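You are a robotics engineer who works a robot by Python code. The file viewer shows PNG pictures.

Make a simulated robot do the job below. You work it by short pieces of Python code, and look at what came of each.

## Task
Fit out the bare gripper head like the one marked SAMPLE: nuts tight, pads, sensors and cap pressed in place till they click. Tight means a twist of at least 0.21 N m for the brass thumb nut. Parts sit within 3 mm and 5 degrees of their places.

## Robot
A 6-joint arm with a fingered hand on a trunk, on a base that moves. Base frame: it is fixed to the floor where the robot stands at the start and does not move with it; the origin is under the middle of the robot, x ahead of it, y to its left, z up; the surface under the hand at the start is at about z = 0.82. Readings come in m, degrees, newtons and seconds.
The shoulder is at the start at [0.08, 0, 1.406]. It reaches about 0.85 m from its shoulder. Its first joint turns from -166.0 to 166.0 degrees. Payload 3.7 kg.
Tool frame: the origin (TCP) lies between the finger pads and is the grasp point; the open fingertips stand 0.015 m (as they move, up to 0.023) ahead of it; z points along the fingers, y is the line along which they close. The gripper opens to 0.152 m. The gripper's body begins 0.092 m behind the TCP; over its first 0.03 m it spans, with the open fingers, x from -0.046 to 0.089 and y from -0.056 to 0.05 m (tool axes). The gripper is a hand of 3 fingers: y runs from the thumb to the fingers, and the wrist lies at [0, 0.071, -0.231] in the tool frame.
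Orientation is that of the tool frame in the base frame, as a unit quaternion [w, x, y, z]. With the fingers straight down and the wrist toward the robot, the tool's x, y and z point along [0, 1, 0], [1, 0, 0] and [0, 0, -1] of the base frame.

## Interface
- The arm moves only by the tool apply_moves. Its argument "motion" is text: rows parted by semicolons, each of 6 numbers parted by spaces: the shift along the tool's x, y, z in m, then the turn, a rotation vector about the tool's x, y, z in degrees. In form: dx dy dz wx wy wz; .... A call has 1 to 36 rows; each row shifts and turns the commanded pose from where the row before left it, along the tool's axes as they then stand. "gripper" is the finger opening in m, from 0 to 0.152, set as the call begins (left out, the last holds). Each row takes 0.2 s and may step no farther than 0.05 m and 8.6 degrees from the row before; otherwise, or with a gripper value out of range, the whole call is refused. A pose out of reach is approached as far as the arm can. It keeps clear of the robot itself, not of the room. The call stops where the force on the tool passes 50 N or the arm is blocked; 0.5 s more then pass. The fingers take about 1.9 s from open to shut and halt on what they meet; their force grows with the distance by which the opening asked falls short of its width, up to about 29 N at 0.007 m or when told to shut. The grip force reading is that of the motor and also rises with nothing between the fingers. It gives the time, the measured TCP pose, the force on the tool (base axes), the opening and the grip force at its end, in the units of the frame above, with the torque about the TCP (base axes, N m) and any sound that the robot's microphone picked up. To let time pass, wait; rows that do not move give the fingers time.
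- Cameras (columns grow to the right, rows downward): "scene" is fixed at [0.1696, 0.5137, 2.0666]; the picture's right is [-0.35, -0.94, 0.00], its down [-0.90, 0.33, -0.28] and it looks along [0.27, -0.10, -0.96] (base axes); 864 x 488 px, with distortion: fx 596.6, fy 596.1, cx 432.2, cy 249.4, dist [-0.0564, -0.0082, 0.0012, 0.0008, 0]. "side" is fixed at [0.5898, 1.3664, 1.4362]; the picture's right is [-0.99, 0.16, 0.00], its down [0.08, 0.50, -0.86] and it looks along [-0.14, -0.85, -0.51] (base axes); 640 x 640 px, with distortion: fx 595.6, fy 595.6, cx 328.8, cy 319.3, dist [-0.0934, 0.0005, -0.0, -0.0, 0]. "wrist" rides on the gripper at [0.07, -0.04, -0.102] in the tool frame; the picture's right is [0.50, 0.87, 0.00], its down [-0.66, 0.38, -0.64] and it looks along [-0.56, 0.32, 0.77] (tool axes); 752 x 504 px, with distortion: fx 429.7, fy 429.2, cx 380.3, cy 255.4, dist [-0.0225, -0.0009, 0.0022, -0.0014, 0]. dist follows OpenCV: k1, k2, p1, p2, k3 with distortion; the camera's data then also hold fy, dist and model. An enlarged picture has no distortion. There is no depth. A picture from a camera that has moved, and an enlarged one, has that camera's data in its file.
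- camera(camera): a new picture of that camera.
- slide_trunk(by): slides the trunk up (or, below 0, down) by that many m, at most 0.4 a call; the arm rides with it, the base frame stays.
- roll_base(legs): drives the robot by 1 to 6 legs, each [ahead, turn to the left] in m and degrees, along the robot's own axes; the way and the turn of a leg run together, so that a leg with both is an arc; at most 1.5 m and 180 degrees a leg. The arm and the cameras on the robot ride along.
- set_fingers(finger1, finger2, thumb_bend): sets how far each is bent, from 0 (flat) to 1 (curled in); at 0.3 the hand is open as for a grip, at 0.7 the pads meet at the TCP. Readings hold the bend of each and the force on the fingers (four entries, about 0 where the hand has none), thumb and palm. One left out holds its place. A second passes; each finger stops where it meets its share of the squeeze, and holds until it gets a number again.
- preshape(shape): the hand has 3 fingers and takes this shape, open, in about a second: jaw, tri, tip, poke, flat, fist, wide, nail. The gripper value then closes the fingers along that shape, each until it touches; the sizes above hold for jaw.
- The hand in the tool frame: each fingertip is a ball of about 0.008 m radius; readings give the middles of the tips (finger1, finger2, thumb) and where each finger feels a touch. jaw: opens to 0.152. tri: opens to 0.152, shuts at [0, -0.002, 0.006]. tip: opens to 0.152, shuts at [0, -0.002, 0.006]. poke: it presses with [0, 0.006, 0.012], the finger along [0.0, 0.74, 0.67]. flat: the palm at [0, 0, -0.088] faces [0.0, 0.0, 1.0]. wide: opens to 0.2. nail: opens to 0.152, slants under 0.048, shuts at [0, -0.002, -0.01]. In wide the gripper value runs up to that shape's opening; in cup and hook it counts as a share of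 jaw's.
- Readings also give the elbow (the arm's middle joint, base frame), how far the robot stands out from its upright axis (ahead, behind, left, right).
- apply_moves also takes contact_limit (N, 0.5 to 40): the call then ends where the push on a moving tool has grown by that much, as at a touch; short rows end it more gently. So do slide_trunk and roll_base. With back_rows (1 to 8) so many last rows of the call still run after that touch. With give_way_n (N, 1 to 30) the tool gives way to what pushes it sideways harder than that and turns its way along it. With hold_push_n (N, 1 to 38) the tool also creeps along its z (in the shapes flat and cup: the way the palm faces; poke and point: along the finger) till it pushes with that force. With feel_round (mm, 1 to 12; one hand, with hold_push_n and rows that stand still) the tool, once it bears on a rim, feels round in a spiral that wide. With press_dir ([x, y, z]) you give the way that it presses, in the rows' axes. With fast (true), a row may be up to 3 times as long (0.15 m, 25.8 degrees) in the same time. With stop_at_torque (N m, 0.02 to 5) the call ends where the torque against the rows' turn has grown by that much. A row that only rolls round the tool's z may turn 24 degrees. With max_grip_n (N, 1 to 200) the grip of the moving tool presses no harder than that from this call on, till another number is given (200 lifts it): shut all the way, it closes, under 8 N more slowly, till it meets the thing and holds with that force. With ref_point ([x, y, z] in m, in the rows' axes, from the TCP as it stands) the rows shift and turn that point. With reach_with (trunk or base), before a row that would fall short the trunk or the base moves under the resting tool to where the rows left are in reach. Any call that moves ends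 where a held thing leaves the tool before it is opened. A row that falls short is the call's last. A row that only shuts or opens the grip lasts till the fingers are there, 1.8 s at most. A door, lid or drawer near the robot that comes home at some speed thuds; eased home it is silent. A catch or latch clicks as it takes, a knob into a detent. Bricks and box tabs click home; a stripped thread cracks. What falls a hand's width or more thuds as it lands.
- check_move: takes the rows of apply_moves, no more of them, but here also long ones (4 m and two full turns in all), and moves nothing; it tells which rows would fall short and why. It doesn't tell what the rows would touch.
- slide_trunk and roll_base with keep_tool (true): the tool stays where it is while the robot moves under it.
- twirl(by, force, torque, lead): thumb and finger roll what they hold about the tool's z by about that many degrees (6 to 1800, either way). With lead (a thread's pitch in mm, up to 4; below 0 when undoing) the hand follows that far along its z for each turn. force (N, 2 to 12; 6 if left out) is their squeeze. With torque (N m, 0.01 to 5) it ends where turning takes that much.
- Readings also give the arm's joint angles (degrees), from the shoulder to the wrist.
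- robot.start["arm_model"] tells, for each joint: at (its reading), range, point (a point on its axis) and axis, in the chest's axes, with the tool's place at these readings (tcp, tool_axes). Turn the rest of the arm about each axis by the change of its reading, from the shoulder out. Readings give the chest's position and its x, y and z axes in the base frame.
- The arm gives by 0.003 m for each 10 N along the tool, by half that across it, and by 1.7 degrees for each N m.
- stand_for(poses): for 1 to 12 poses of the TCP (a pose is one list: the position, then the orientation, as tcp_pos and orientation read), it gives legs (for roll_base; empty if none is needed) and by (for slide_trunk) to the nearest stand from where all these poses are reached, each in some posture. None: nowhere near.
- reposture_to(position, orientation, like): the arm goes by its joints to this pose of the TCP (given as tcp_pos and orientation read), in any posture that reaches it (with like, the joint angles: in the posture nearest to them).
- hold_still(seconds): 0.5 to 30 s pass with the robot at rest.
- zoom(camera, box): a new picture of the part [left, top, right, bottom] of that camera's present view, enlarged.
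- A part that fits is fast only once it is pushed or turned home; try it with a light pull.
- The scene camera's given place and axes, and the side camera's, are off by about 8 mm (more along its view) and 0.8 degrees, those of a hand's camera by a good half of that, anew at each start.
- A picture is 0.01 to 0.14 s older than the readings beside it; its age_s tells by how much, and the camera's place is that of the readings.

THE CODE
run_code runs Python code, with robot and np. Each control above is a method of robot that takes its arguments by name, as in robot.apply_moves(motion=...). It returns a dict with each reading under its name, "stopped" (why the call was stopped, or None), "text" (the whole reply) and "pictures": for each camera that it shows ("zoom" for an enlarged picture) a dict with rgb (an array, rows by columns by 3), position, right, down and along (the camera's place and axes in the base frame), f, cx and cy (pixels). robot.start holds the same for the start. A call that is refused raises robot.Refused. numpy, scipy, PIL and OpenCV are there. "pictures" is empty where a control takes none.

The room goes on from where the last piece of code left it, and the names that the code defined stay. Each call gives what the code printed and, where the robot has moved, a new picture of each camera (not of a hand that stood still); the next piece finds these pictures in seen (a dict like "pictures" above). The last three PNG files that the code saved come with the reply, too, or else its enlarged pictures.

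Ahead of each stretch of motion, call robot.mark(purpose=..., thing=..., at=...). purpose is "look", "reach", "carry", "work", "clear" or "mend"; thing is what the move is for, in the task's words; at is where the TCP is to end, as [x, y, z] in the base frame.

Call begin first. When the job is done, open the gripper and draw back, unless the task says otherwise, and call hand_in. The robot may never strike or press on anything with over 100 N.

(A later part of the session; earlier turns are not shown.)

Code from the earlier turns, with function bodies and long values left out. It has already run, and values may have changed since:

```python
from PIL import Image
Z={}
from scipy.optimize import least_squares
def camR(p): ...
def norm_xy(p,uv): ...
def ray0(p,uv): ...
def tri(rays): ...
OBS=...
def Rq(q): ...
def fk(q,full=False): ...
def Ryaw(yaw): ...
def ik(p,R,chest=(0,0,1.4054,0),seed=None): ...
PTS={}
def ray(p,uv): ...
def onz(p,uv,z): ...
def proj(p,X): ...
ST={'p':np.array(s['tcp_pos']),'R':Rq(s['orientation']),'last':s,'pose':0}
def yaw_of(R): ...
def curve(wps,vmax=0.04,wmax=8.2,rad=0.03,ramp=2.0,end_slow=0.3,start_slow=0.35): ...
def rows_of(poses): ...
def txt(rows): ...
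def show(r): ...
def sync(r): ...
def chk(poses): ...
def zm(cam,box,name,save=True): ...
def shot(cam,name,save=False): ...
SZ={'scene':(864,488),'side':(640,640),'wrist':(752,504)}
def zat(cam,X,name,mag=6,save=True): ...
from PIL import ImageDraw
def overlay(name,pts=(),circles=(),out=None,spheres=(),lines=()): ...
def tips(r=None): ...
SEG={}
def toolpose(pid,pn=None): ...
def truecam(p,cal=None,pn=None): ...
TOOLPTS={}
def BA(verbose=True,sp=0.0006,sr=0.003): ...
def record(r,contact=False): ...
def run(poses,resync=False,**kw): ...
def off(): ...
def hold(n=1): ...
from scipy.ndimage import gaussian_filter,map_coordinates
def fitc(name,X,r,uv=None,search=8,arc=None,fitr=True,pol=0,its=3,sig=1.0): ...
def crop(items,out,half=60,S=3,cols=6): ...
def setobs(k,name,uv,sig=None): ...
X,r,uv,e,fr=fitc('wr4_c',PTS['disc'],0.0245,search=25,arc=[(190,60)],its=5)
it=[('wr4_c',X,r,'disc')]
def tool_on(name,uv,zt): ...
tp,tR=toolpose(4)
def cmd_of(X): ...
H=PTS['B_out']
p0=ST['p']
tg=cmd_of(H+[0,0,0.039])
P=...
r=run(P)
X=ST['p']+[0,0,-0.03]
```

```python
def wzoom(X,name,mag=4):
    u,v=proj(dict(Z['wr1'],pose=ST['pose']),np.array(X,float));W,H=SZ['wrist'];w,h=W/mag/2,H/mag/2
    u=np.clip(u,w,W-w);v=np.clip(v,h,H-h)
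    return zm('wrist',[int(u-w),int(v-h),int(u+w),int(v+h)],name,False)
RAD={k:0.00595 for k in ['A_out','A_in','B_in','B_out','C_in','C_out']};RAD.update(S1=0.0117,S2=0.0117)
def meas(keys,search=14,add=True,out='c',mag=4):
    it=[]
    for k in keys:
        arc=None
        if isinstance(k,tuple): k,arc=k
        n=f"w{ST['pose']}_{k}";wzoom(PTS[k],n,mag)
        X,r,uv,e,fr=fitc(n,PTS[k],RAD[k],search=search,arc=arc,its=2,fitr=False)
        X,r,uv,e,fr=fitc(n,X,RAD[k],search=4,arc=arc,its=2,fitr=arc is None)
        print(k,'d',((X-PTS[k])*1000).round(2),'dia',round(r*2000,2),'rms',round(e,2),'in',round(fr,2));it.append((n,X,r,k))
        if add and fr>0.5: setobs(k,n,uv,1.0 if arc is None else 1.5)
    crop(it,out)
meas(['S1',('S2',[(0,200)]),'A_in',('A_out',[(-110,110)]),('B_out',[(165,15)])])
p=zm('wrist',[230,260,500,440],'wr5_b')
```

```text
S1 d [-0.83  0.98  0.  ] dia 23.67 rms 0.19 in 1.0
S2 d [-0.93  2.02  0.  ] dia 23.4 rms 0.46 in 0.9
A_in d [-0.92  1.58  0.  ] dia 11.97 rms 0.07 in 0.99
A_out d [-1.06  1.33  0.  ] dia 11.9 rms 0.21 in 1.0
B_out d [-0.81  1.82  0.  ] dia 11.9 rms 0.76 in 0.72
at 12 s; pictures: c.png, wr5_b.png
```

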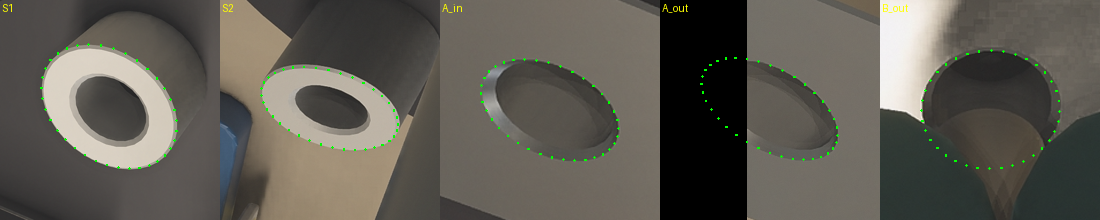

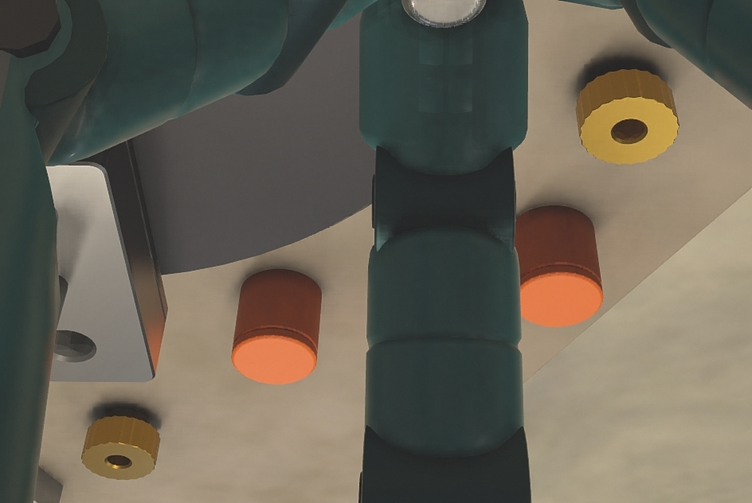

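```python
RAD.update(S1=0.0112,S2=0.0112)
it=[]
for k in ['S1','S2']:
    n='w5_'+k;o=[o for o in OBS[k] if o[0]==n][0]
    X,r,uv,e,fr=fitc(n,PTS[k],0.0110,uv=o[1:3],search=4,pol=-1,arc=None if k=='S1' else [(0,360-1)]);print(k,uv-np.array(o[1:3]),r,e,fr);it.append((n,X,r,k));setobs(k,n,uv,1.5)
crop(it,'c')
setobs('nut1','wr5_b',(629,131));setobs('nut2','wr5_b',(119,461));setobs('pad2','wr5_b',(274,360),1.5);setobs('pad1','wr5_b',(560,300),2)
OBS['h5']=[('wr5_z',381.5,478),('sd5_z',319,239)];TOOLPTS['h5']=(5,np.array([-0.0007,0.0005,-0.001]),np.array([.0008,.0008,.003]))
BA()
tp,tR=toolpose(5);print('top in tool',tR.T@(PTS['h5']-tp),'hole in tool',tR.T@(PTS['B_out']-tp))
a=tool_on('wr5_z',(372,214),0.030);print('apex',a,'centre',a-0.0042*np.array([.866,-.5,0]))
overlay('sd5_z',circles=[(tp+tR@(a-0.0042*np.array([.866,-.5,0])),0.0045),(PTS['B_out'],0.006)])
```

```text
S1 [-2.5768  3.026 ] 0.011442994856241147 0.5295646865626789 0.8833333333333333
S2 [-0.659   0.5805] 0.011587567451129658 0.2201173585299606 0.975
rms 0.47626500075641764
scene [  3.8728  -0.8594 -24.3758] [ 0.0695 -0.3005  1.2521]
side [-1.0903 -0.777  10.8532] [ 0.2228 -0.39   -0.608 ]
wrist [ 5.8283 -6.9536 -3.5021] [-0.1646 -0.0065 -0.3502]
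pose 0 [-0.0388 -0.6865  0.4622] [-0.0371 -0.0192 -0.0253]
pose 1 [ 0.7867 -0.7226  1.1841] [0.0822 0.0616 0.0118]
pose 2 [-0.097  -0.6649  0.3981] [ 0.1276  0.0202 -0.0711]
pose 4 [-0.6751 -1.2917  0.428 ] [ 0.0283  0.0635 -0.0426]
pose 5 [-0.2818 -1.1689  0.4089] [-0.0984 -0.1121 -0.018 ]
seg {0: array([-0.0783, -0.8751,  0.5446])}
top in tool [-0.0014  0.0006 -0.0007] hole in tool [-0.0016  0.0002  0.0388]
apex [ 0.0032 -0.0029  0.03  ] centre [-0.0004 -0.0008  0.03  ]
at 12 s; pictures: c.png, sd5_z_o.png
```

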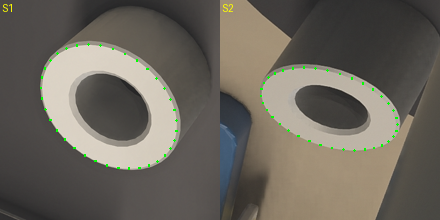

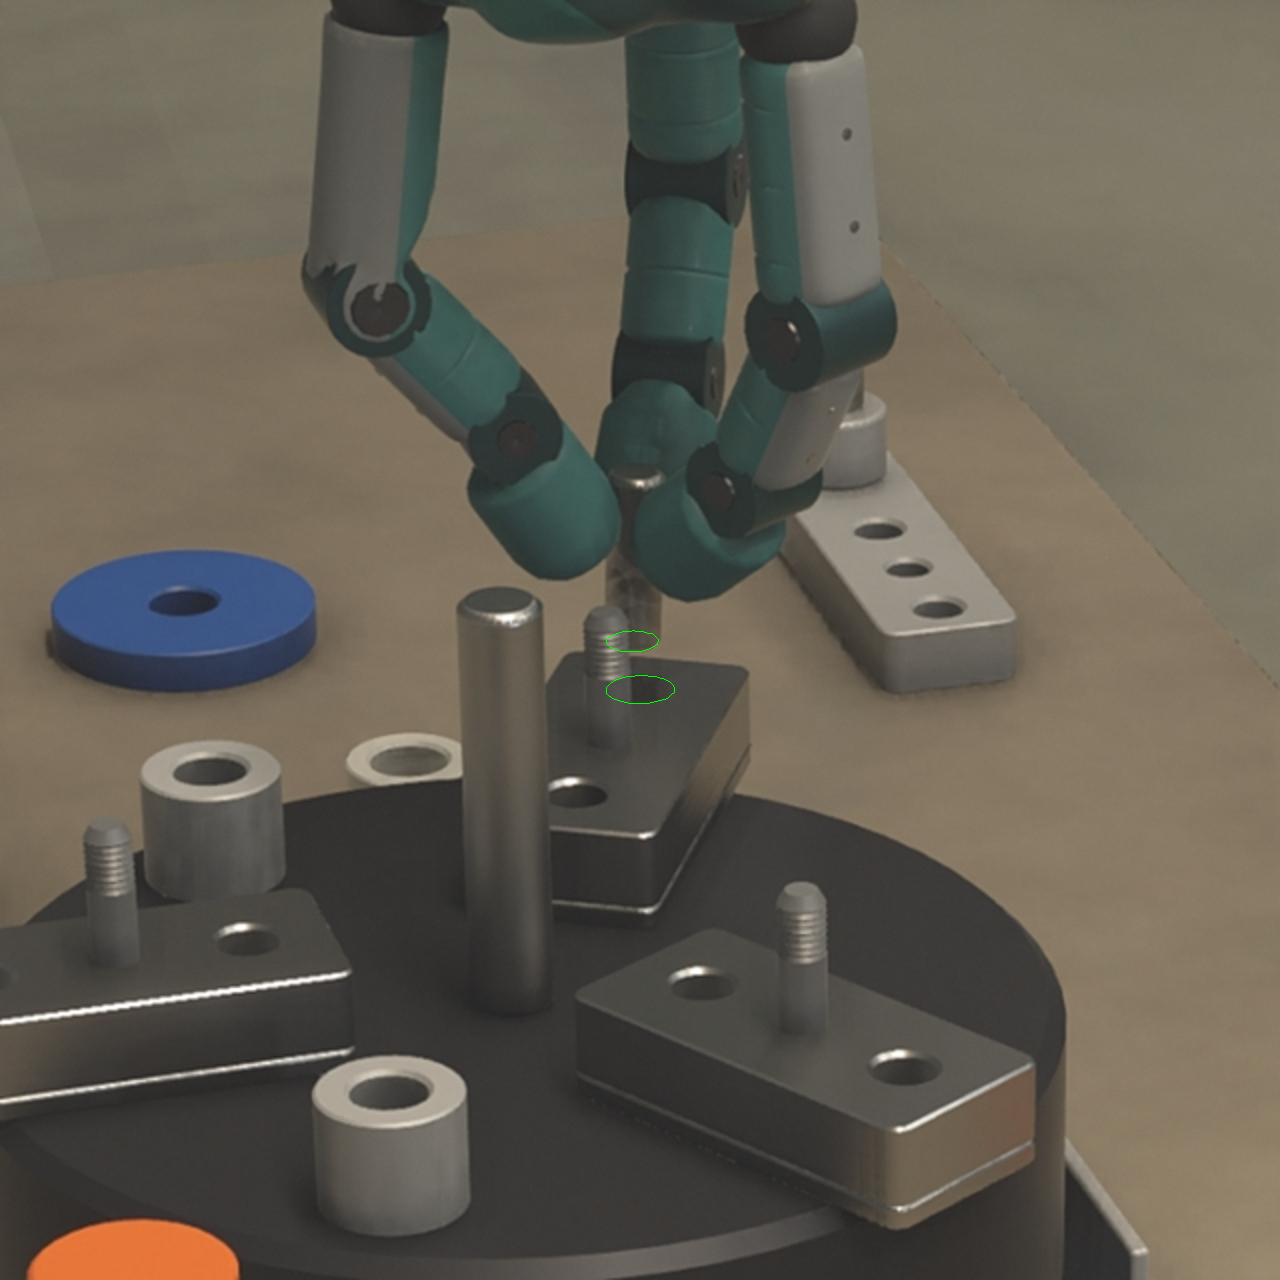

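```python
robot.mark(purpose='work',thing='dowel 1 into its hole',at=[float(PTS['B_out'][0]),float(PTS['B_out'][1]),0.937])
def down_path(dxy,dz_first,dz_total,step=0.004,dyaw=0):
    p0=ST['p'].copy();n1=max(1,int(np.ceil(dz_first/step-1e-6)));n2=int(np.ceil((dz_total-dz_first)/step-1e-6));P=[]
    for i in range(n1): P.append((p0+np.r_[np.array(dxy[:2])*(i+1)/n1,-dz_first*(i+1)/n1],ST['yaw']+dyaw*(i+1)/n1))
    for i in range(n2): P.append((p0+np.r_[dxy[:2],-dz_first-(dz_total-dz_first)*(i+1)/n2],ST['yaw']+dyaw))
    return P
d=tR@np.array([-0.0010,0.0007,0])
r=run(down_path(d,0.004,0.0245),contact_limit=6)
X=ST['p']+[0,0,-0.01]
p=zat('wrist',X,'wr6_z',3);p=zat('side',X,'sd6_z')
```

```text
t=14.3 pos=[0.4783 0.2227 0.9368] d_cmd=[ 0.0959 -0.9524  1.5904] yaw=189.98 tilt=[0.4  0.12] F=[0.1, -0.7, 3.9] T=[-0.04, 0.01, -0.03] w=0.006 gf=14.5 ff=[15.1, 15.0, 0.0, 0.0, 13.6, 0.1] q=[-32.6, 17.5, 0.0, 96.9, -14.8, -76.8, -158.9] h=1.4065 stop=None
   >> ['touch: [[0.0027, 0.0019, 0.0058], [-0.0051, 0.0032, 0.005], [-0.0006, -0.0053, 0.0059]]', "joints allow a turn about the tool's z of: [80.0, -10.0]"]
at 14 s; pictures: scene, wrist, side, wr6_z.png, sd6_z.png
```

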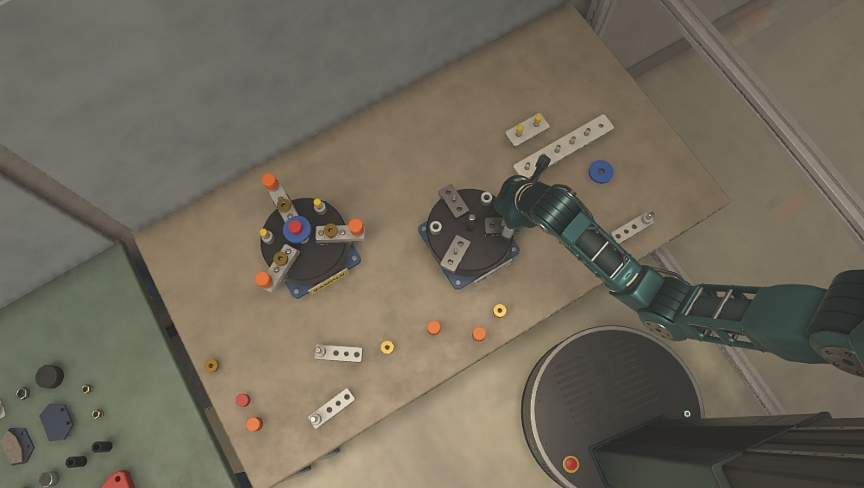

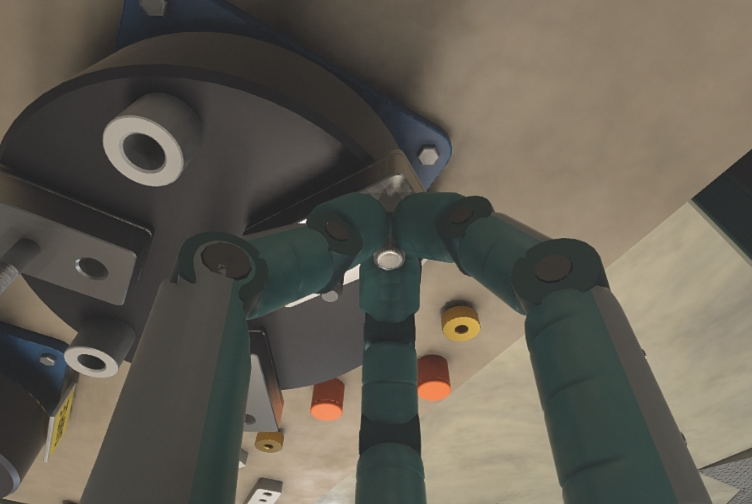

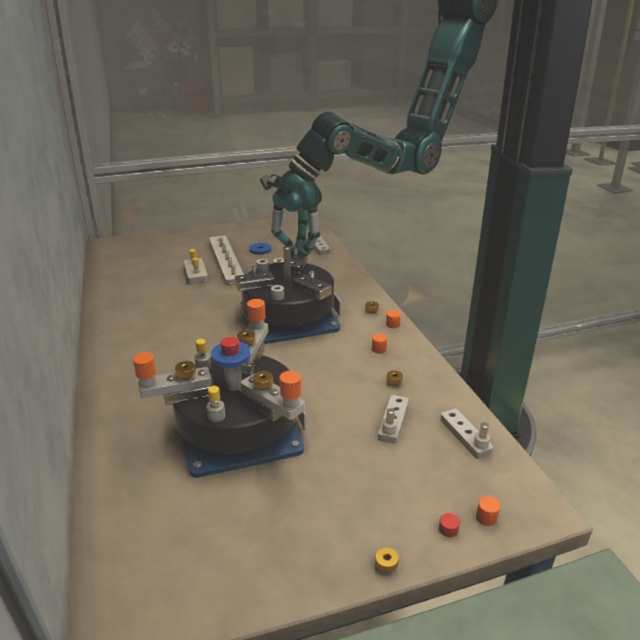

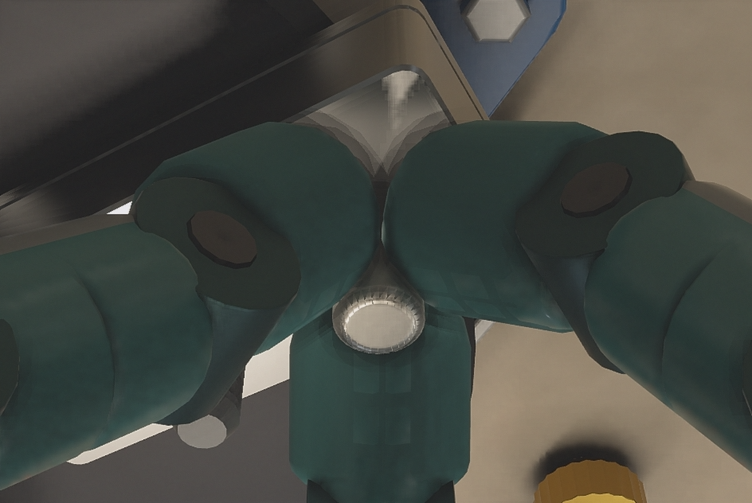

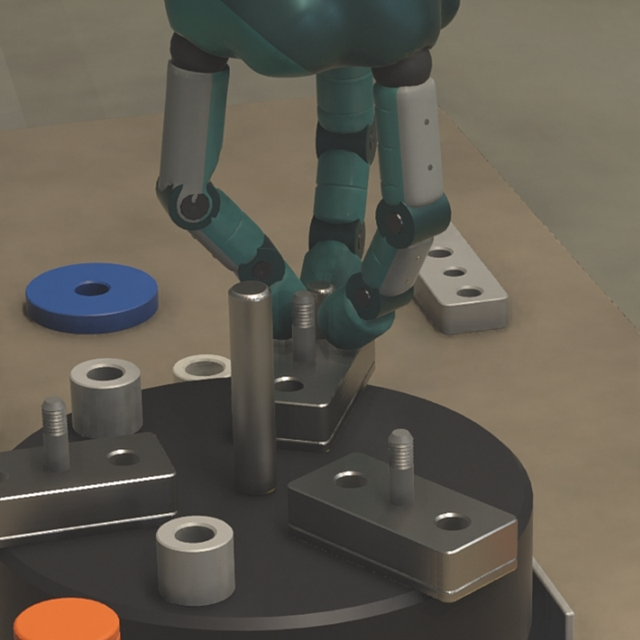

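```python
def tool_plane(name,uv,pid,ax,val):
    o,d=ray(name,uv);tp,tR=toolpose(pid);o=tR.T@(o-tp);d=tR.T@d;return o+d*(val-o[ax])/d[ax]
for lab,uv,x in [('mid',(381,310),-0.010),('dist',(517,438),-0.009),('capOuter',(468,485),0),('capbottom',(555,579),0),('capinner',(620,520),0),('capout2',(505,552),0),('midouter',(303,285),0),('base',(388,20),0),('link outer',(420,410),0)]:
    print(lab,tool_plane('sd5_z',(np.array(uv)+.5)/2-.5,5,0,x)*1000)
# wrist view: thumb pin caps
for lab,uv in [('mid',(226,260)),('dist',(338,230))]: print(lab,tool_plane('wr1',uv,1,0,0.010)*1000)
for lab,uv in [('mid open',(184,248)),('dist open',(303,210))]: print(lab,tool_plane('wr1',uv,1,0,0.010)*1000)
for n,uv in [('sd5_z',None)]:
    a=onz(n,(458/2,610/2),0.973);b=onz(n,(543/2,607/2),0.973);print('post dia',85/2/Z[n]['f']*((PTS['post']-truecam(Z[n])[0])@truecam(Z[n])[1][:,2]))
    print('stud dia',48/2/Z[n]['f']*((PTS['A_stud']-truecam(Z[n])[0])@truecam(Z[n])[1][:,2]))
print({k:PTS[k] for k in ['A_in','A_stud','post','B_in','C_in']})
```

```text
mid [-10.     -45.7052 -40.0053]
dist [ -9.     -22.7184 -13.9917]
capOuter [  0.     -29.2533  -2.6921]
capbottom [  0.     -14.3173  16.6333]
capinner [ 0.     -2.4414  7.1583]
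capout2 [  0.     -23.0861  10.4646]
midouter [  0.     -56.4993 -41.9847]
base [  0.     -40.2329 -86.2254]
link outer [  0.     -37.2034 -17.3459]
mid [ 10.     -45.6895 -39.4913]
dist [ 10.     -22.5327 -13.6666]
mid open [ 10.     -53.8069 -40.6358]
dist open [ 10.     -32.9326 -11.9391]
post dia 0.013658583457951222
stud dia 0.007693039002068168
{'A_in': array([0.5522, 0.313 , 0.9213]), 'A_stud': array([0.5736, 0.3169, 0.9449]), 'post': array([0.5088, 0.3056, 0.975 ]), 'B_in': array([0.4937, 0.2643, 0.9213]), 'C_in': array([0.4808, 0.3393, 0.9213])}
at 14 s; pictures: none, as the robot has not moved
```

```python
def release_and_go(open_w,lift,wps,mark=None,nstill=2,**kw):
    P=hold(nstill)+curve([(ST['p']+[0,0,lift],ST['yaw'],0.015)]+wps,**kw)
    return run(P,gripper=open_w)
def pick_wps(X,yaw,zg,zhigh,pre=0.03):
    tg=cmd_of(np.r_[X[:2],zg]);p0=ST['p'];v=tg[:2]-p0[:2];L=np.linalg.norm(v);u=v/L
    return tg,u,L
robot.mark(purpose='clear',thing='dowel 1',at=[float(x) for x in ST['p']+[0,0,0.035]])
r=run(hold(1),gripper=0.022)
X=PTS['d2'];tg=cmd_of(X+[0,0,0.0008]);p0=ST['p'].copy()
robot.mark(purpose='reach',thing='dowel 2',at=[float(x) for x in tg])
P=curve([(p0+[0,0,0.04],190,0.015),(np.r_[p0[:2]*0.7+tg[:2]*0.3,0.975],182,0.05),(tg+[0,0,0.05],160,0.025),(tg,160)],end_slow=0.2,ramp=2.5)
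r=run(P)
p=zat('wrist',ST['p']+[0,0,-0.008],'wa',3);p=zat('side',PTS['B_out']+[0,0,0.01],'sa')
```

```text
t=16.2 pos=[0.4782 0.2227 0.9368] d_cmd=[-0.0041 -0.9524  1.5904] yaw=189.98 tilt=[0.24 0.1 ] F=[0.2, 0.4, -0.4] T=[-0.01, 0.01, 0.01] w=0.0229 gf=0.1 ff=[0.1, 0.3, 0.0, 0.0, 0.0, 0.0] q=[-32.6, 17.5, 0.0, 97.0, -14.8, -77.0, -159.0] h=1.4052 stop=None
   >> ['mean force: [0.29, -0.29, 0.75]', 'touch: [-, [-0.0154, 0.0107, 0.0158], -]', "joints allow a turn about the tool's z of: [80.0, -10.0]"]
t=19.2 pos=[ 0.6477 -0.0496  0.8555] d_cmd=[ 1.7814 -1.196   0.4208] yaw=160.21 tilt=[-0.07  0.09] F=[-0.1, -0.1, 0.4] T=[-0.02, 0.03, -0.04] w=0.0228 gf=0.0 ff=[0.0, 0.9, 0.0, 0.0, 0.0, 0.0] q=[2.9, 41.4, 0.0, 37.1, -16.5, -40.9, -154.2] h=1.4053 stop=None
   >> ['touch: [-, [-0.0322, 0.0201, -0.0002], -]', "joints allow a turn about the tool's z of: [20.0, -10.0]"]
at 19 s; pictures: scene, wrist, side, wa.png, sa.png
```

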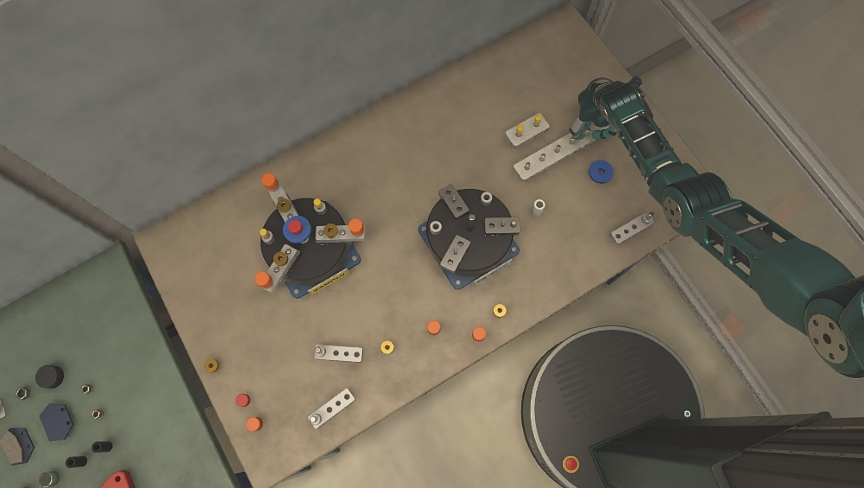

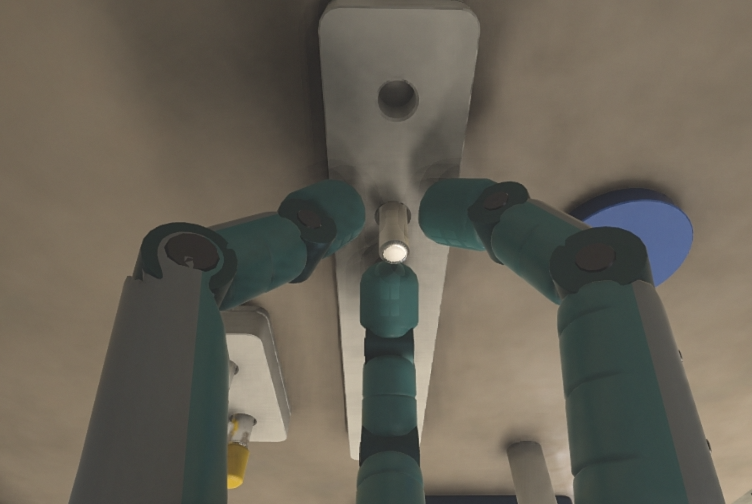

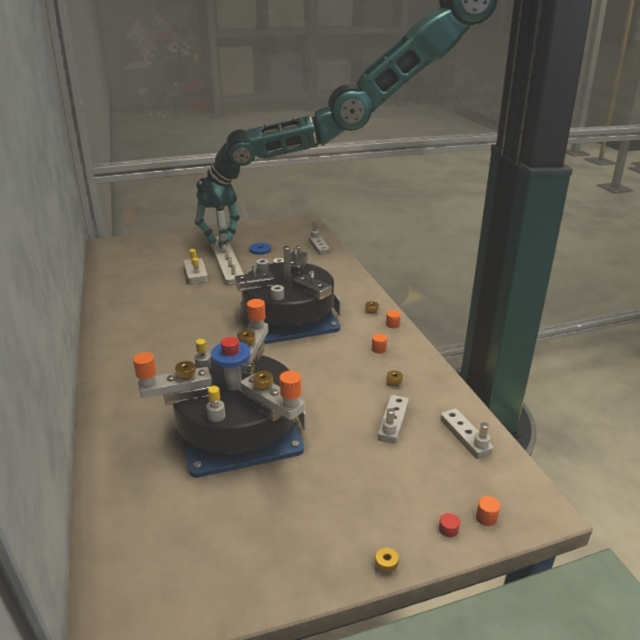

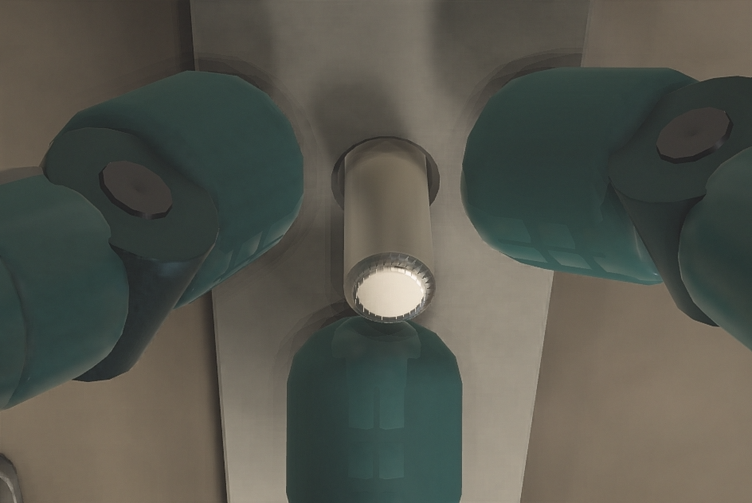

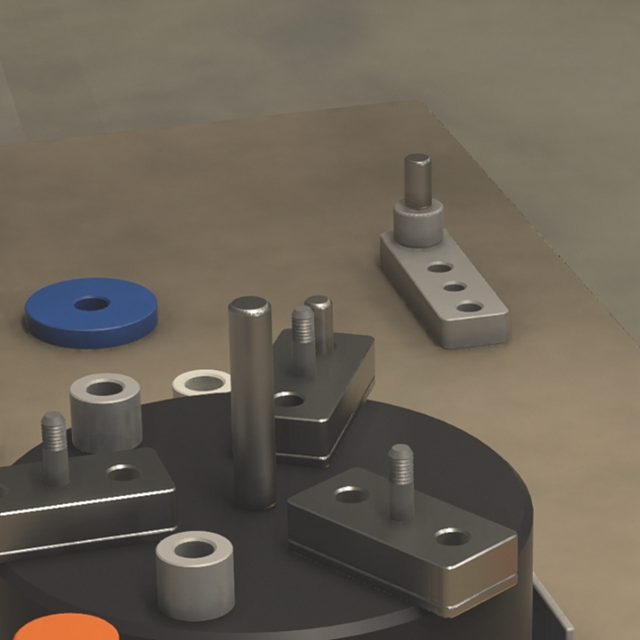

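```python
def carry_to(H,yaw,zoff,zhigh=0.995,lift=0.04,via=None):
    p0=ST['p'].copy();tg=cmd_of(np.array(H)+[0,0,zoff]);y0=ST['yaw']
    v=tg[:2]-p0[:2];L=np.linalg.norm(v);u=v/L
    w=[(p0+[0,0,lift+0.015],y0,0.018)]
    if via is not None: w+=via
    else: w.append((np.r_[tg[:2]-u*min(0.11,L*0.55),zhigh],y0+(yaw-y0)*0.7,0.04))
    w+=[(np.r_[tg[:2],zhigh],yaw,0.02),(tg,yaw)]
    return curve(w,end_slow=0.2,ramp=2.5,start_slow=0.25)
r=run(hold(1),gripper=0.0,max_grip_n=15)
assert 0.004<r['width']<0.010
H=PTS['A_out']
robot.mark(purpose='carry',thing='dowel 2 to the outer hole of the far slide',at=[float(H[0]),float(H[1]),0.937])
P=carry_to(H,190.3,0.039,zhigh=0.99);chk(P)
r=run(P)
X=ST['p']+[0,0,-0.03]
p=zat('wrist',X,'wa',4);p=zat('side',X,'sa')
```

```text
t=20.6 pos=[ 0.6478 -0.0494  0.8544] d_cmd=[ 1.8814 -0.996  -0.6792] yaw=160.21 tilt=[-0.07  0.09] F=[1.0, -0.3, 0.2] T=[-0.03, 0.02, 0.01] w=0.0068 gf=14.7 ff=[14.1, 13.4, 0.0, 0.0, 13.4, 0.0] q=[2.9, 41.4, 0.0, 36.7, -16.7, -40.6, -154.0] h=1.4052 stop=None
   >> ['mean force: [0.16, -0.28, 0.94]', 'touch: [[0.004, 0.0032, 0.0045], [-0.0051, 0.0041, 0.0048], [0.0001, -0.0034, 0.0049]]', "joints allow a turn about the tool's z of: [20.0, -10.0]"]
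15 rows; every row is in reach
fingertips at the last pose, as now bent (base frame): [[0.592, 0.311, 0.955], [0.588, 0.329, 0.955], [0.603, 0.322, 0.955]]
t=24.0 pos=[0.5958 0.3199 0.9598] d_cmd=[ 0.214  -1.4382  0.0776] yaw=190.23 tilt=[-0.1   0.23] F=[0.6, -0.4, -0.2] T=[0.01, -0.04, 0.02] w=0.0069 gf=15.7 ff=[13.9, 13.6, 0.1, 0.0, 12.9, 0.0] q=[-34.5, 48.1, 0.0, 46.5, -18.0, -58.4, -151.2] h=1.4053 stop=None
   >> ['touch: [[0.0038, 0.0029, 0.0049], [-0.0055, 0.004, 0.0048], [0.0002, -0.0028, 0.0054]]', "joints allow a turn about the tool's z of: [30.0, -10.0]"]
at 24 s; pictures: scene, wrist, side, wa.png, sa.png
```

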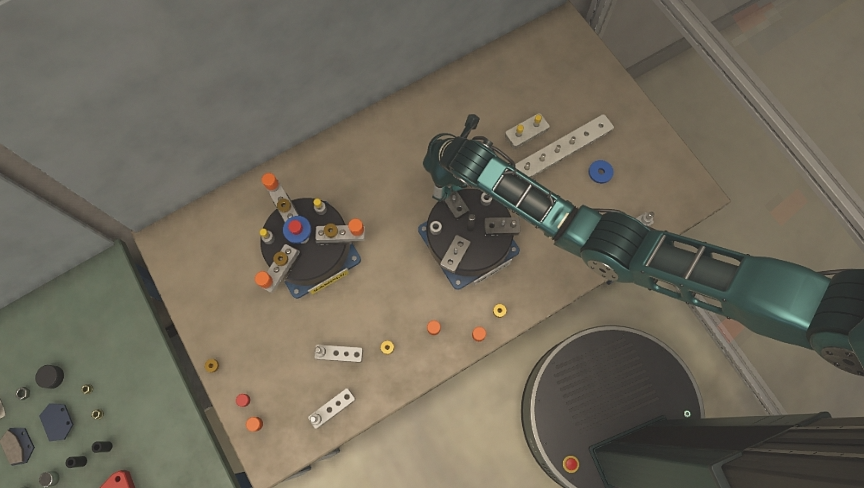

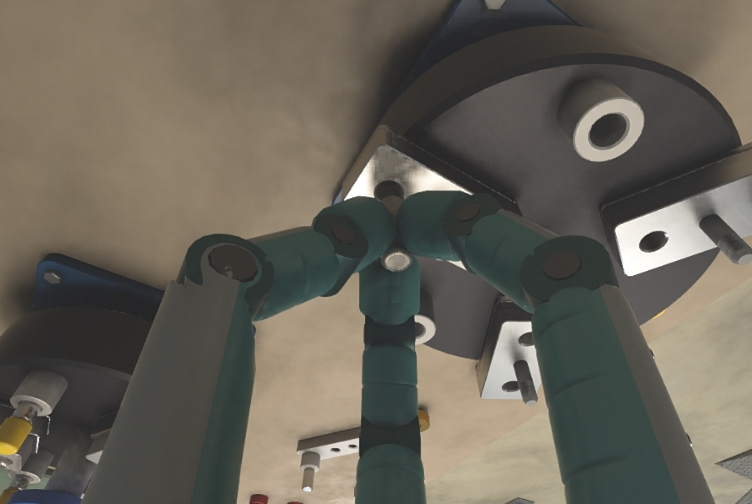

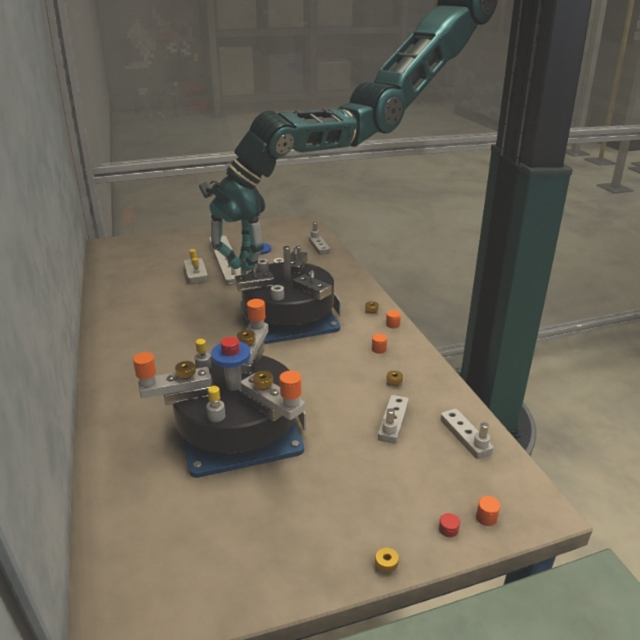

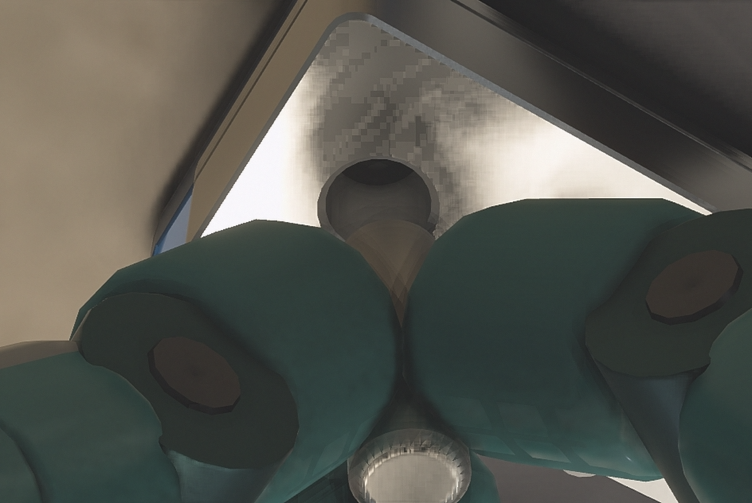

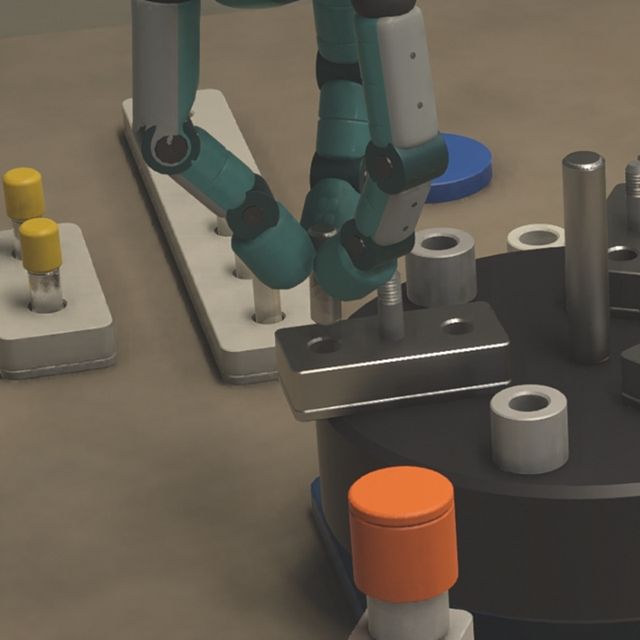

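```python
RAD.update(S1=0.0116,S2=0.0116)
pid=ST['pose'];Z[f'w{pid}']=Z['wa'];Z[f's{pid}']=Z['sa']
meas(['S1','B_in',('A_out',[(165,15)]),('C_out',[(60,300)])],search=10)
OBS[f'h{pid}']=[(f'w{pid}',409.5,479),(f's{pid}',323,232)];TOOLPTS[f'h{pid}']=(pid,np.array([0,0.0005,-0.001]),np.array([.002,.002,.003]))
import time;t0=time.time();BA();print(time.time()-t0)
tp,tR=toolpose(pid);top=tR.T@(PTS[f'h{pid}']-tp);print('top in tool',top,'hole in tool',tR.T@(PTS['A_out']-tp))
a=tool_on('wa',(392,219),top[2]+0.0305);c=a-0.0042*np.array([.866,-.5,0]);print('centre',c)
overlay('sa',circles=[(tp+tR@c,0.0045),(PTS['A_out'],0.006)])
```

```text
S1 d [-0.97  0.6   0.  ] dia 23.16 rms 0.33 in 0.88
B_in d [-1.24  0.65  0.  ] dia 12.04 rms 0.16 in 1.0
A_out d [-0.89  1.3   0.  ] dia 11.9 rms 0.78 in 0.64
C_out d [-1.62  1.38  0.  ] dia 11.9 rms 0.01 in 1.0
rms 0.47188557504002754
scene [  3.4416  -0.7142 -25.8702] [ 0.0559 -0.2937  1.2194]
side [-0.1654 -0.5258  9.3795] [ 0.2253 -0.4133 -0.6313]
wrist [ 5.769  -7.0948 -3.4173] [-0.1664  0.0342 -0.3508]
pose 0 [ 0.0138 -0.7693  0.4507] [-0.0372 -0.0242 -0.0265]
pose 1 [ 0.8434 -0.787   1.2176] [0.0943 0.0595 0.0124]
pose 2 [-0.0577 -0.7126  0.4093] [ 0.1379  0.02   -0.0692]
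pose 4 [-0.6156 -1.3504  0.4567] [ 0.0415  0.0624 -0.0411]
pose 5 [-0.5038 -1.0439  0.6322] [-0.0687 -0.1354 -0.0022]
pose 10 [ 0.1946 -1.3026 -0.1697] [ 0.0519  0.0477 -0.0519]
seg {0: array([-0.0337, -0.9663,  0.4817])}
0.7657887935638428
top in tool [-0.0002  0.0024 -0.0014] hole in tool [-0.0009  0.0003  0.0383]
centre [0.0002 0.001  0.0291]
at 24 s; pictures: c.png, sa_o.png
```

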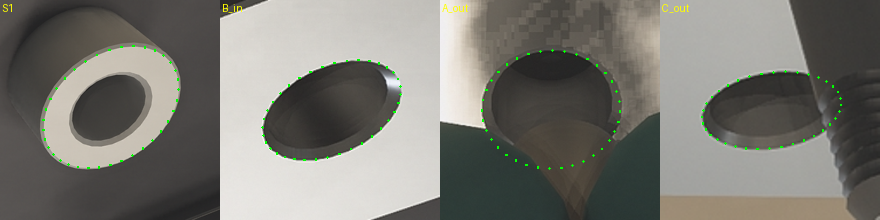

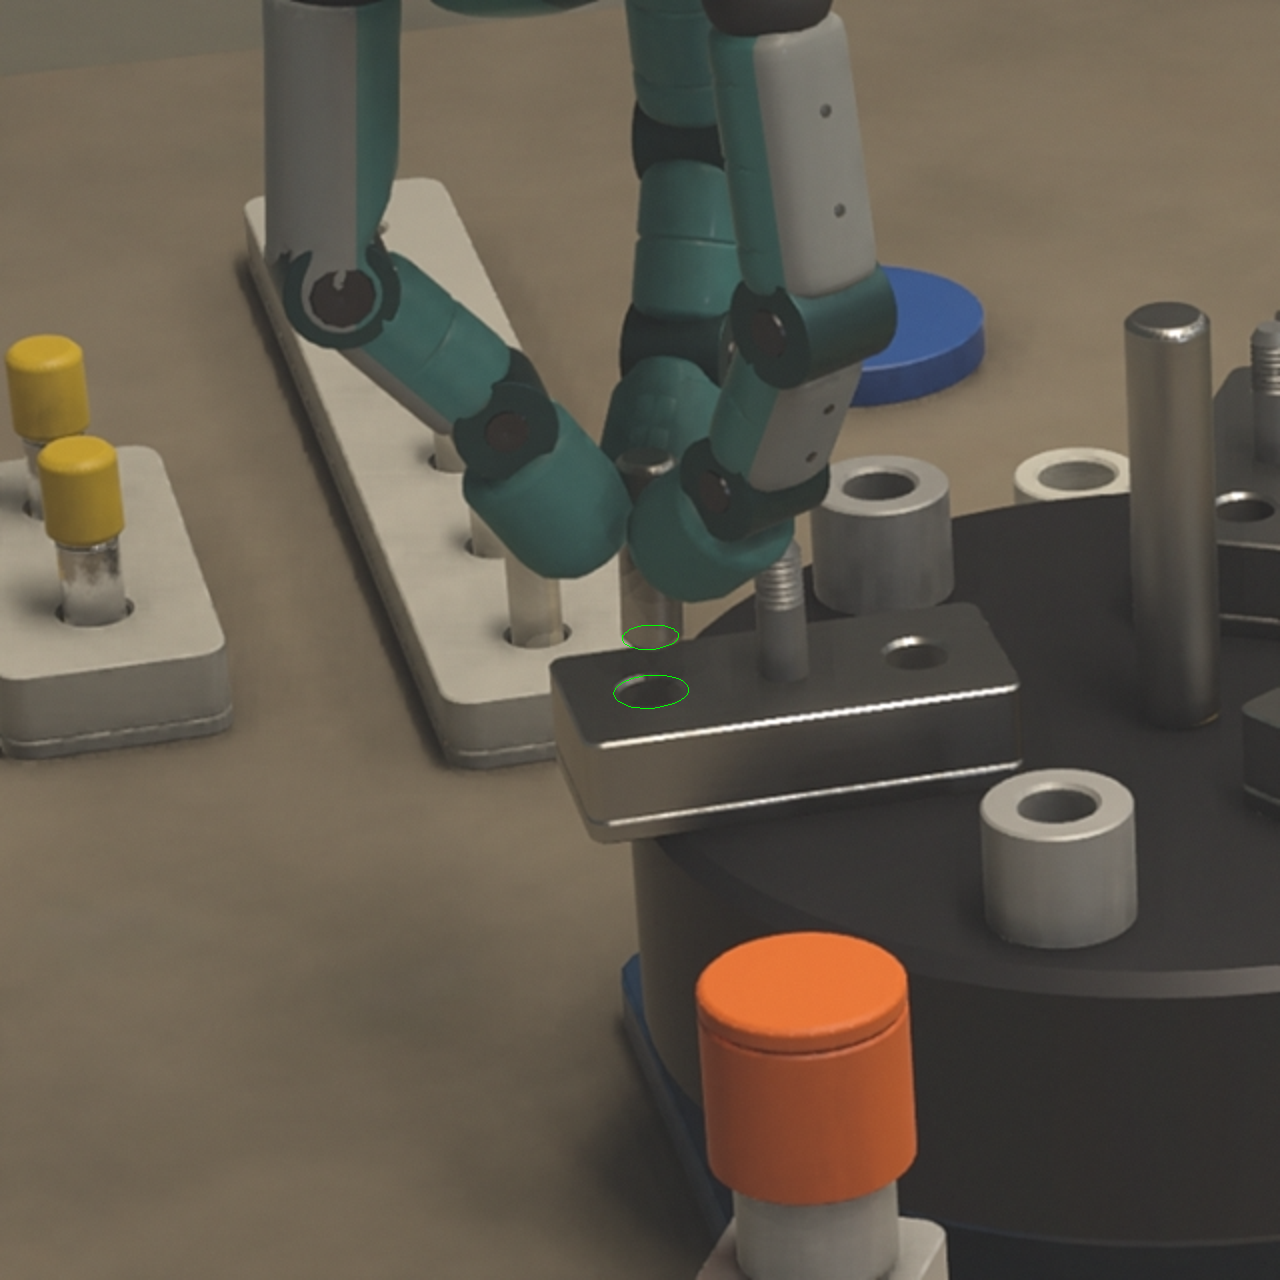

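```python
def mk(purpose,thing,at): robot.mark(purpose=purpose,thing=thing,at=[float(x) for x in at])
def go_pick(X,yaw,zg,open_w,lift=0.04,zhigh=0.98,pre=0.05,thing='',first=0.3,**kw):
    tg=cmd_of(np.r_[X[:2],zg]);p0=ST['p'].copy();y0=ST['yaw']
    mk('reach',thing,tg)
    P=curve([(p0+[0,0,lift],y0,0.015),(np.r_[p0[:2]*(1-first)+tg[:2]*first,zhigh],y0+(yaw-y0)*first,0.05),(tg+[0,0,pre],yaw,0.025),(tg,yaw)],end_slow=0.2,ramp=2.5,start_slow=0.25)
    return run(P,gripper=open_w,**kw)
mk('work','dowel 2 into its hole',np.r_[PTS['A_out'][:2],0.937])
d=tR@np.array([-0.0011,-0.0010,0])
r=run(down_path(d,0.004,0.0238),contact_limit=6)
if r['tcp_pos'][2]<0.9395:
    mk('clear','dowel 2',ST['p']+[0,0,0.035]);r=run(hold(1),gripper=0.019)
    r=go_pick(PTS['d3'],166,PTS['d3'][2]+0.001,0.019,thing='dowel 3')
p=zat('wrist',ST['p']+[0,0,-0.008],'wa',3);p=zat('side',PTS['A_out']+[0,0,0.01],'sa')
```

```text
t=25.7 pos=[0.5972 0.3207 0.9376] d_cmd=[ 0.8257 -1.8986  1.6776] yaw=190.23 tilt=[-0.01  0.16] F=[0.1, -1.5, 1.6] T=[-0.02, 0.01, 0.03] w=0.0069 gf=14.5 ff=[15.0, 13.7, 0.0, 0.0, 12.4, 0.1] q=[-34.6, 49.7, 0.0, 38.3, -19.5, -52.1, -148.5] h=1.4053 stop=None
   >> ['touch: [[0.0053, 0.0026, 0.0063], [-0.0048, 0.0048, 0.0054], [0.0004, -0.0036, 0.0048]]', "joints allow a turn about the tool's z of: [20.0, -10.0]"]
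t=27.2 pos=[0.5979 0.3213 0.9366] d_cmd=[ 1.5257 -1.2986  0.6776] yaw=190.23 tilt=[0.06 0.25] F=[-0.4, 0.1, 1.8] T=[0.0, -0.02, 0.02] w=0.0235 gf=0.0 ff=[1.5, 1.1, 0.0, 0.1, 0.0, 0.0] q=[-34.6, 49.7, 0.0, 38.3, -19.5, -52.1, -148.5] h=1.4053 stop=None
   >> ['mean force: [0.32, -0.64, 2.05]', 'touch: [[0.0159, 0.0087, 0.015], [-0.0135, 0.0108, 0.0157], -]', "joints allow a turn about the tool's z of: [20.0, -10.0]"]
t=30.5 pos=[ 0.6376 -0.0086  0.8566] d_cmd=[-1.2107 -1.7958  1.3587] yaw=166.19 tilt=[0.18 0.14] F=[0.4, -0.6, 0.2] T=[0.03, 0.0, -0.05] w=0.0182 gf=0.0 ff=[0.0, 0.0, 0.0, 0.1, 0.0, 0.0] q=[-1.1, 37.2, 0.0, 45.2, -13.6, -44.1, -158.7] h=1.4053 stop=None
   >> ["joints allow a turn about the tool's z of: [30.0, 0.0]"]
at 30 s; pictures: scene, wrist, side, wa.png, sa.png
```

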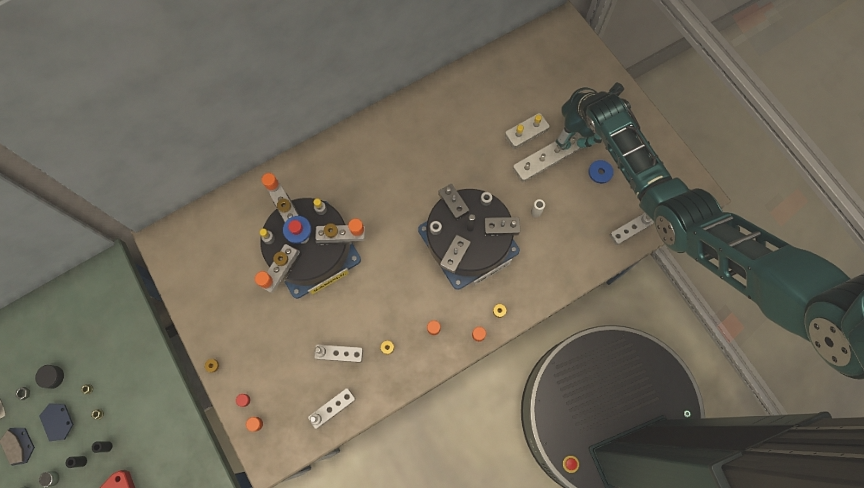

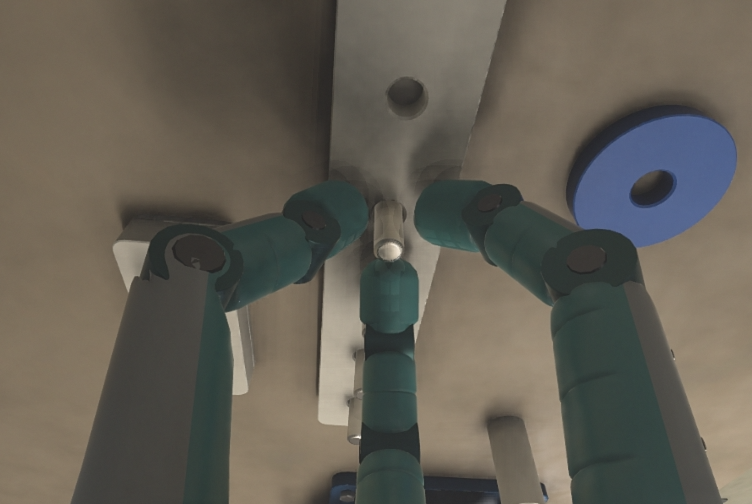

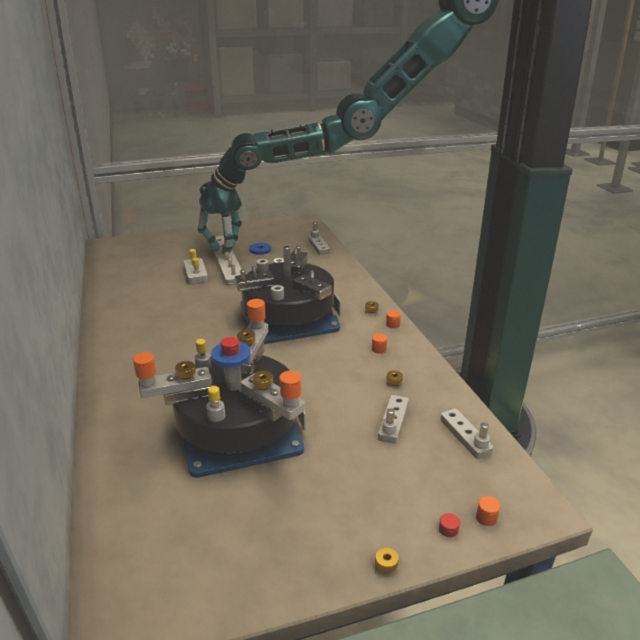

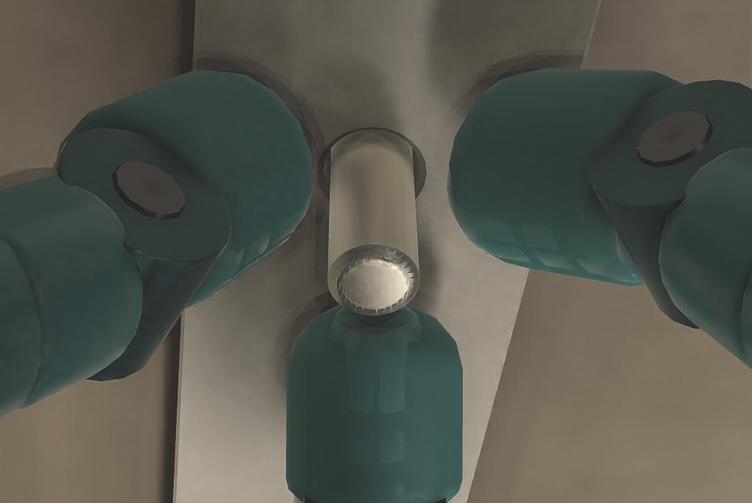

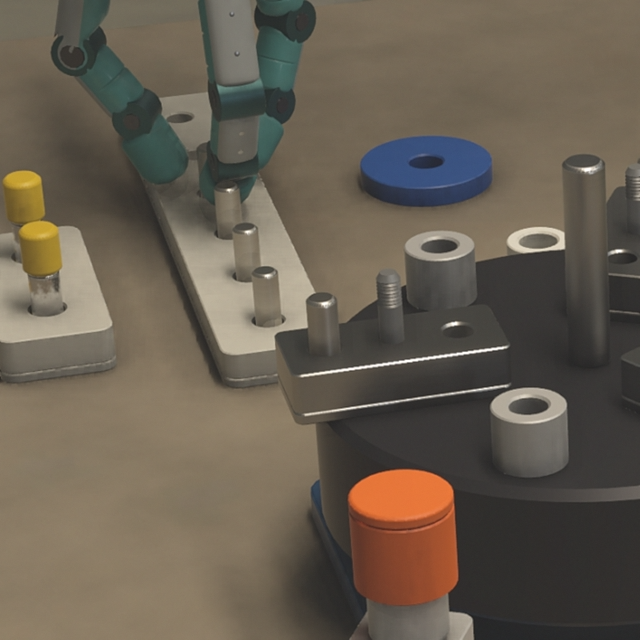

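```python
r=run(hold(1),gripper=0.0,max_grip_n=15)
assert 0.004<r['width']<0.010
H=PTS['C_out']
mk('carry','dowel 3 to the outer hole of the left slide',np.r_[H[:2],0.937])
P=carry_to(H,190.3,0.039,zhigh=1.02,via=[(np.array([0.50,0.19,1.025]),182,0.06)]);chk(P)
r=run(P)
X=ST['p']+[0,0,-0.03]
p=zat('wrist',X,'wa',4);p=zat('side',X,'sa')
```

```text
t=31.8 pos=[ 0.6386 -0.007   0.8551] d_cmd=[-0.2107 -0.1958 -0.1413] yaw=166.19 tilt=[0.18 0.14] F=[-0.2, -0.2, -0.6] T=[0.0, -0.01, -0.02] w=0.0052 gf=14.9 ff=[14.3, 14.1, 0.0, 0.0, 14.5, 0.1] q=[-1.1, 37.1, 0.0, 45.2, -13.7, -44.0, -158.5] h=1.4052 stop=None
   >> ['mean force: [0.07, 0.0, 0.46]', 'touch: [[0.0046, 0.0032, 0.0055], [-0.0045, 0.0034, 0.0047], [-0.0005, -0.0043, 0.0054]]', "joints allow a turn about the tool's z of: [30.0, 0.0]"]
17 rows; every row is in reach
fingertips at the last pose, as now bent (base frame): [[0.449, 0.363, 0.954], [0.446, 0.381, 0.954], [0.462, 0.375, 0.954]]
t=35.6 pos=[0.4506 0.3733 0.9611] d_cmd=[-1.8107 -1.2069  1.2534] yaw=190.39 tilt=[0.16 0.01] F=[-0.3, 0.2, -0.2] T=[0.0, -0.01, 0.04] w=0.0059 gf=14.9 ff=[13.8, 14.2, 0.0, 0.0, 14.4, 0.0] q=[-50.1, 32.2, 0.0, 77.5, -24.8, -77.9, -142.2] h=1.4053 stop=None
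   >> ['touch: [[0.0048, 0.0017, 0.0059], [-0.0035, 0.0016, 0.0054], [0.0002, -0.0047, 0.0067]]', "joints allow a turn about the tool's z of: [90.0, -20.0]"]
at 36 s; pictures: scene, wrist, side, wa.png, sa.png
```

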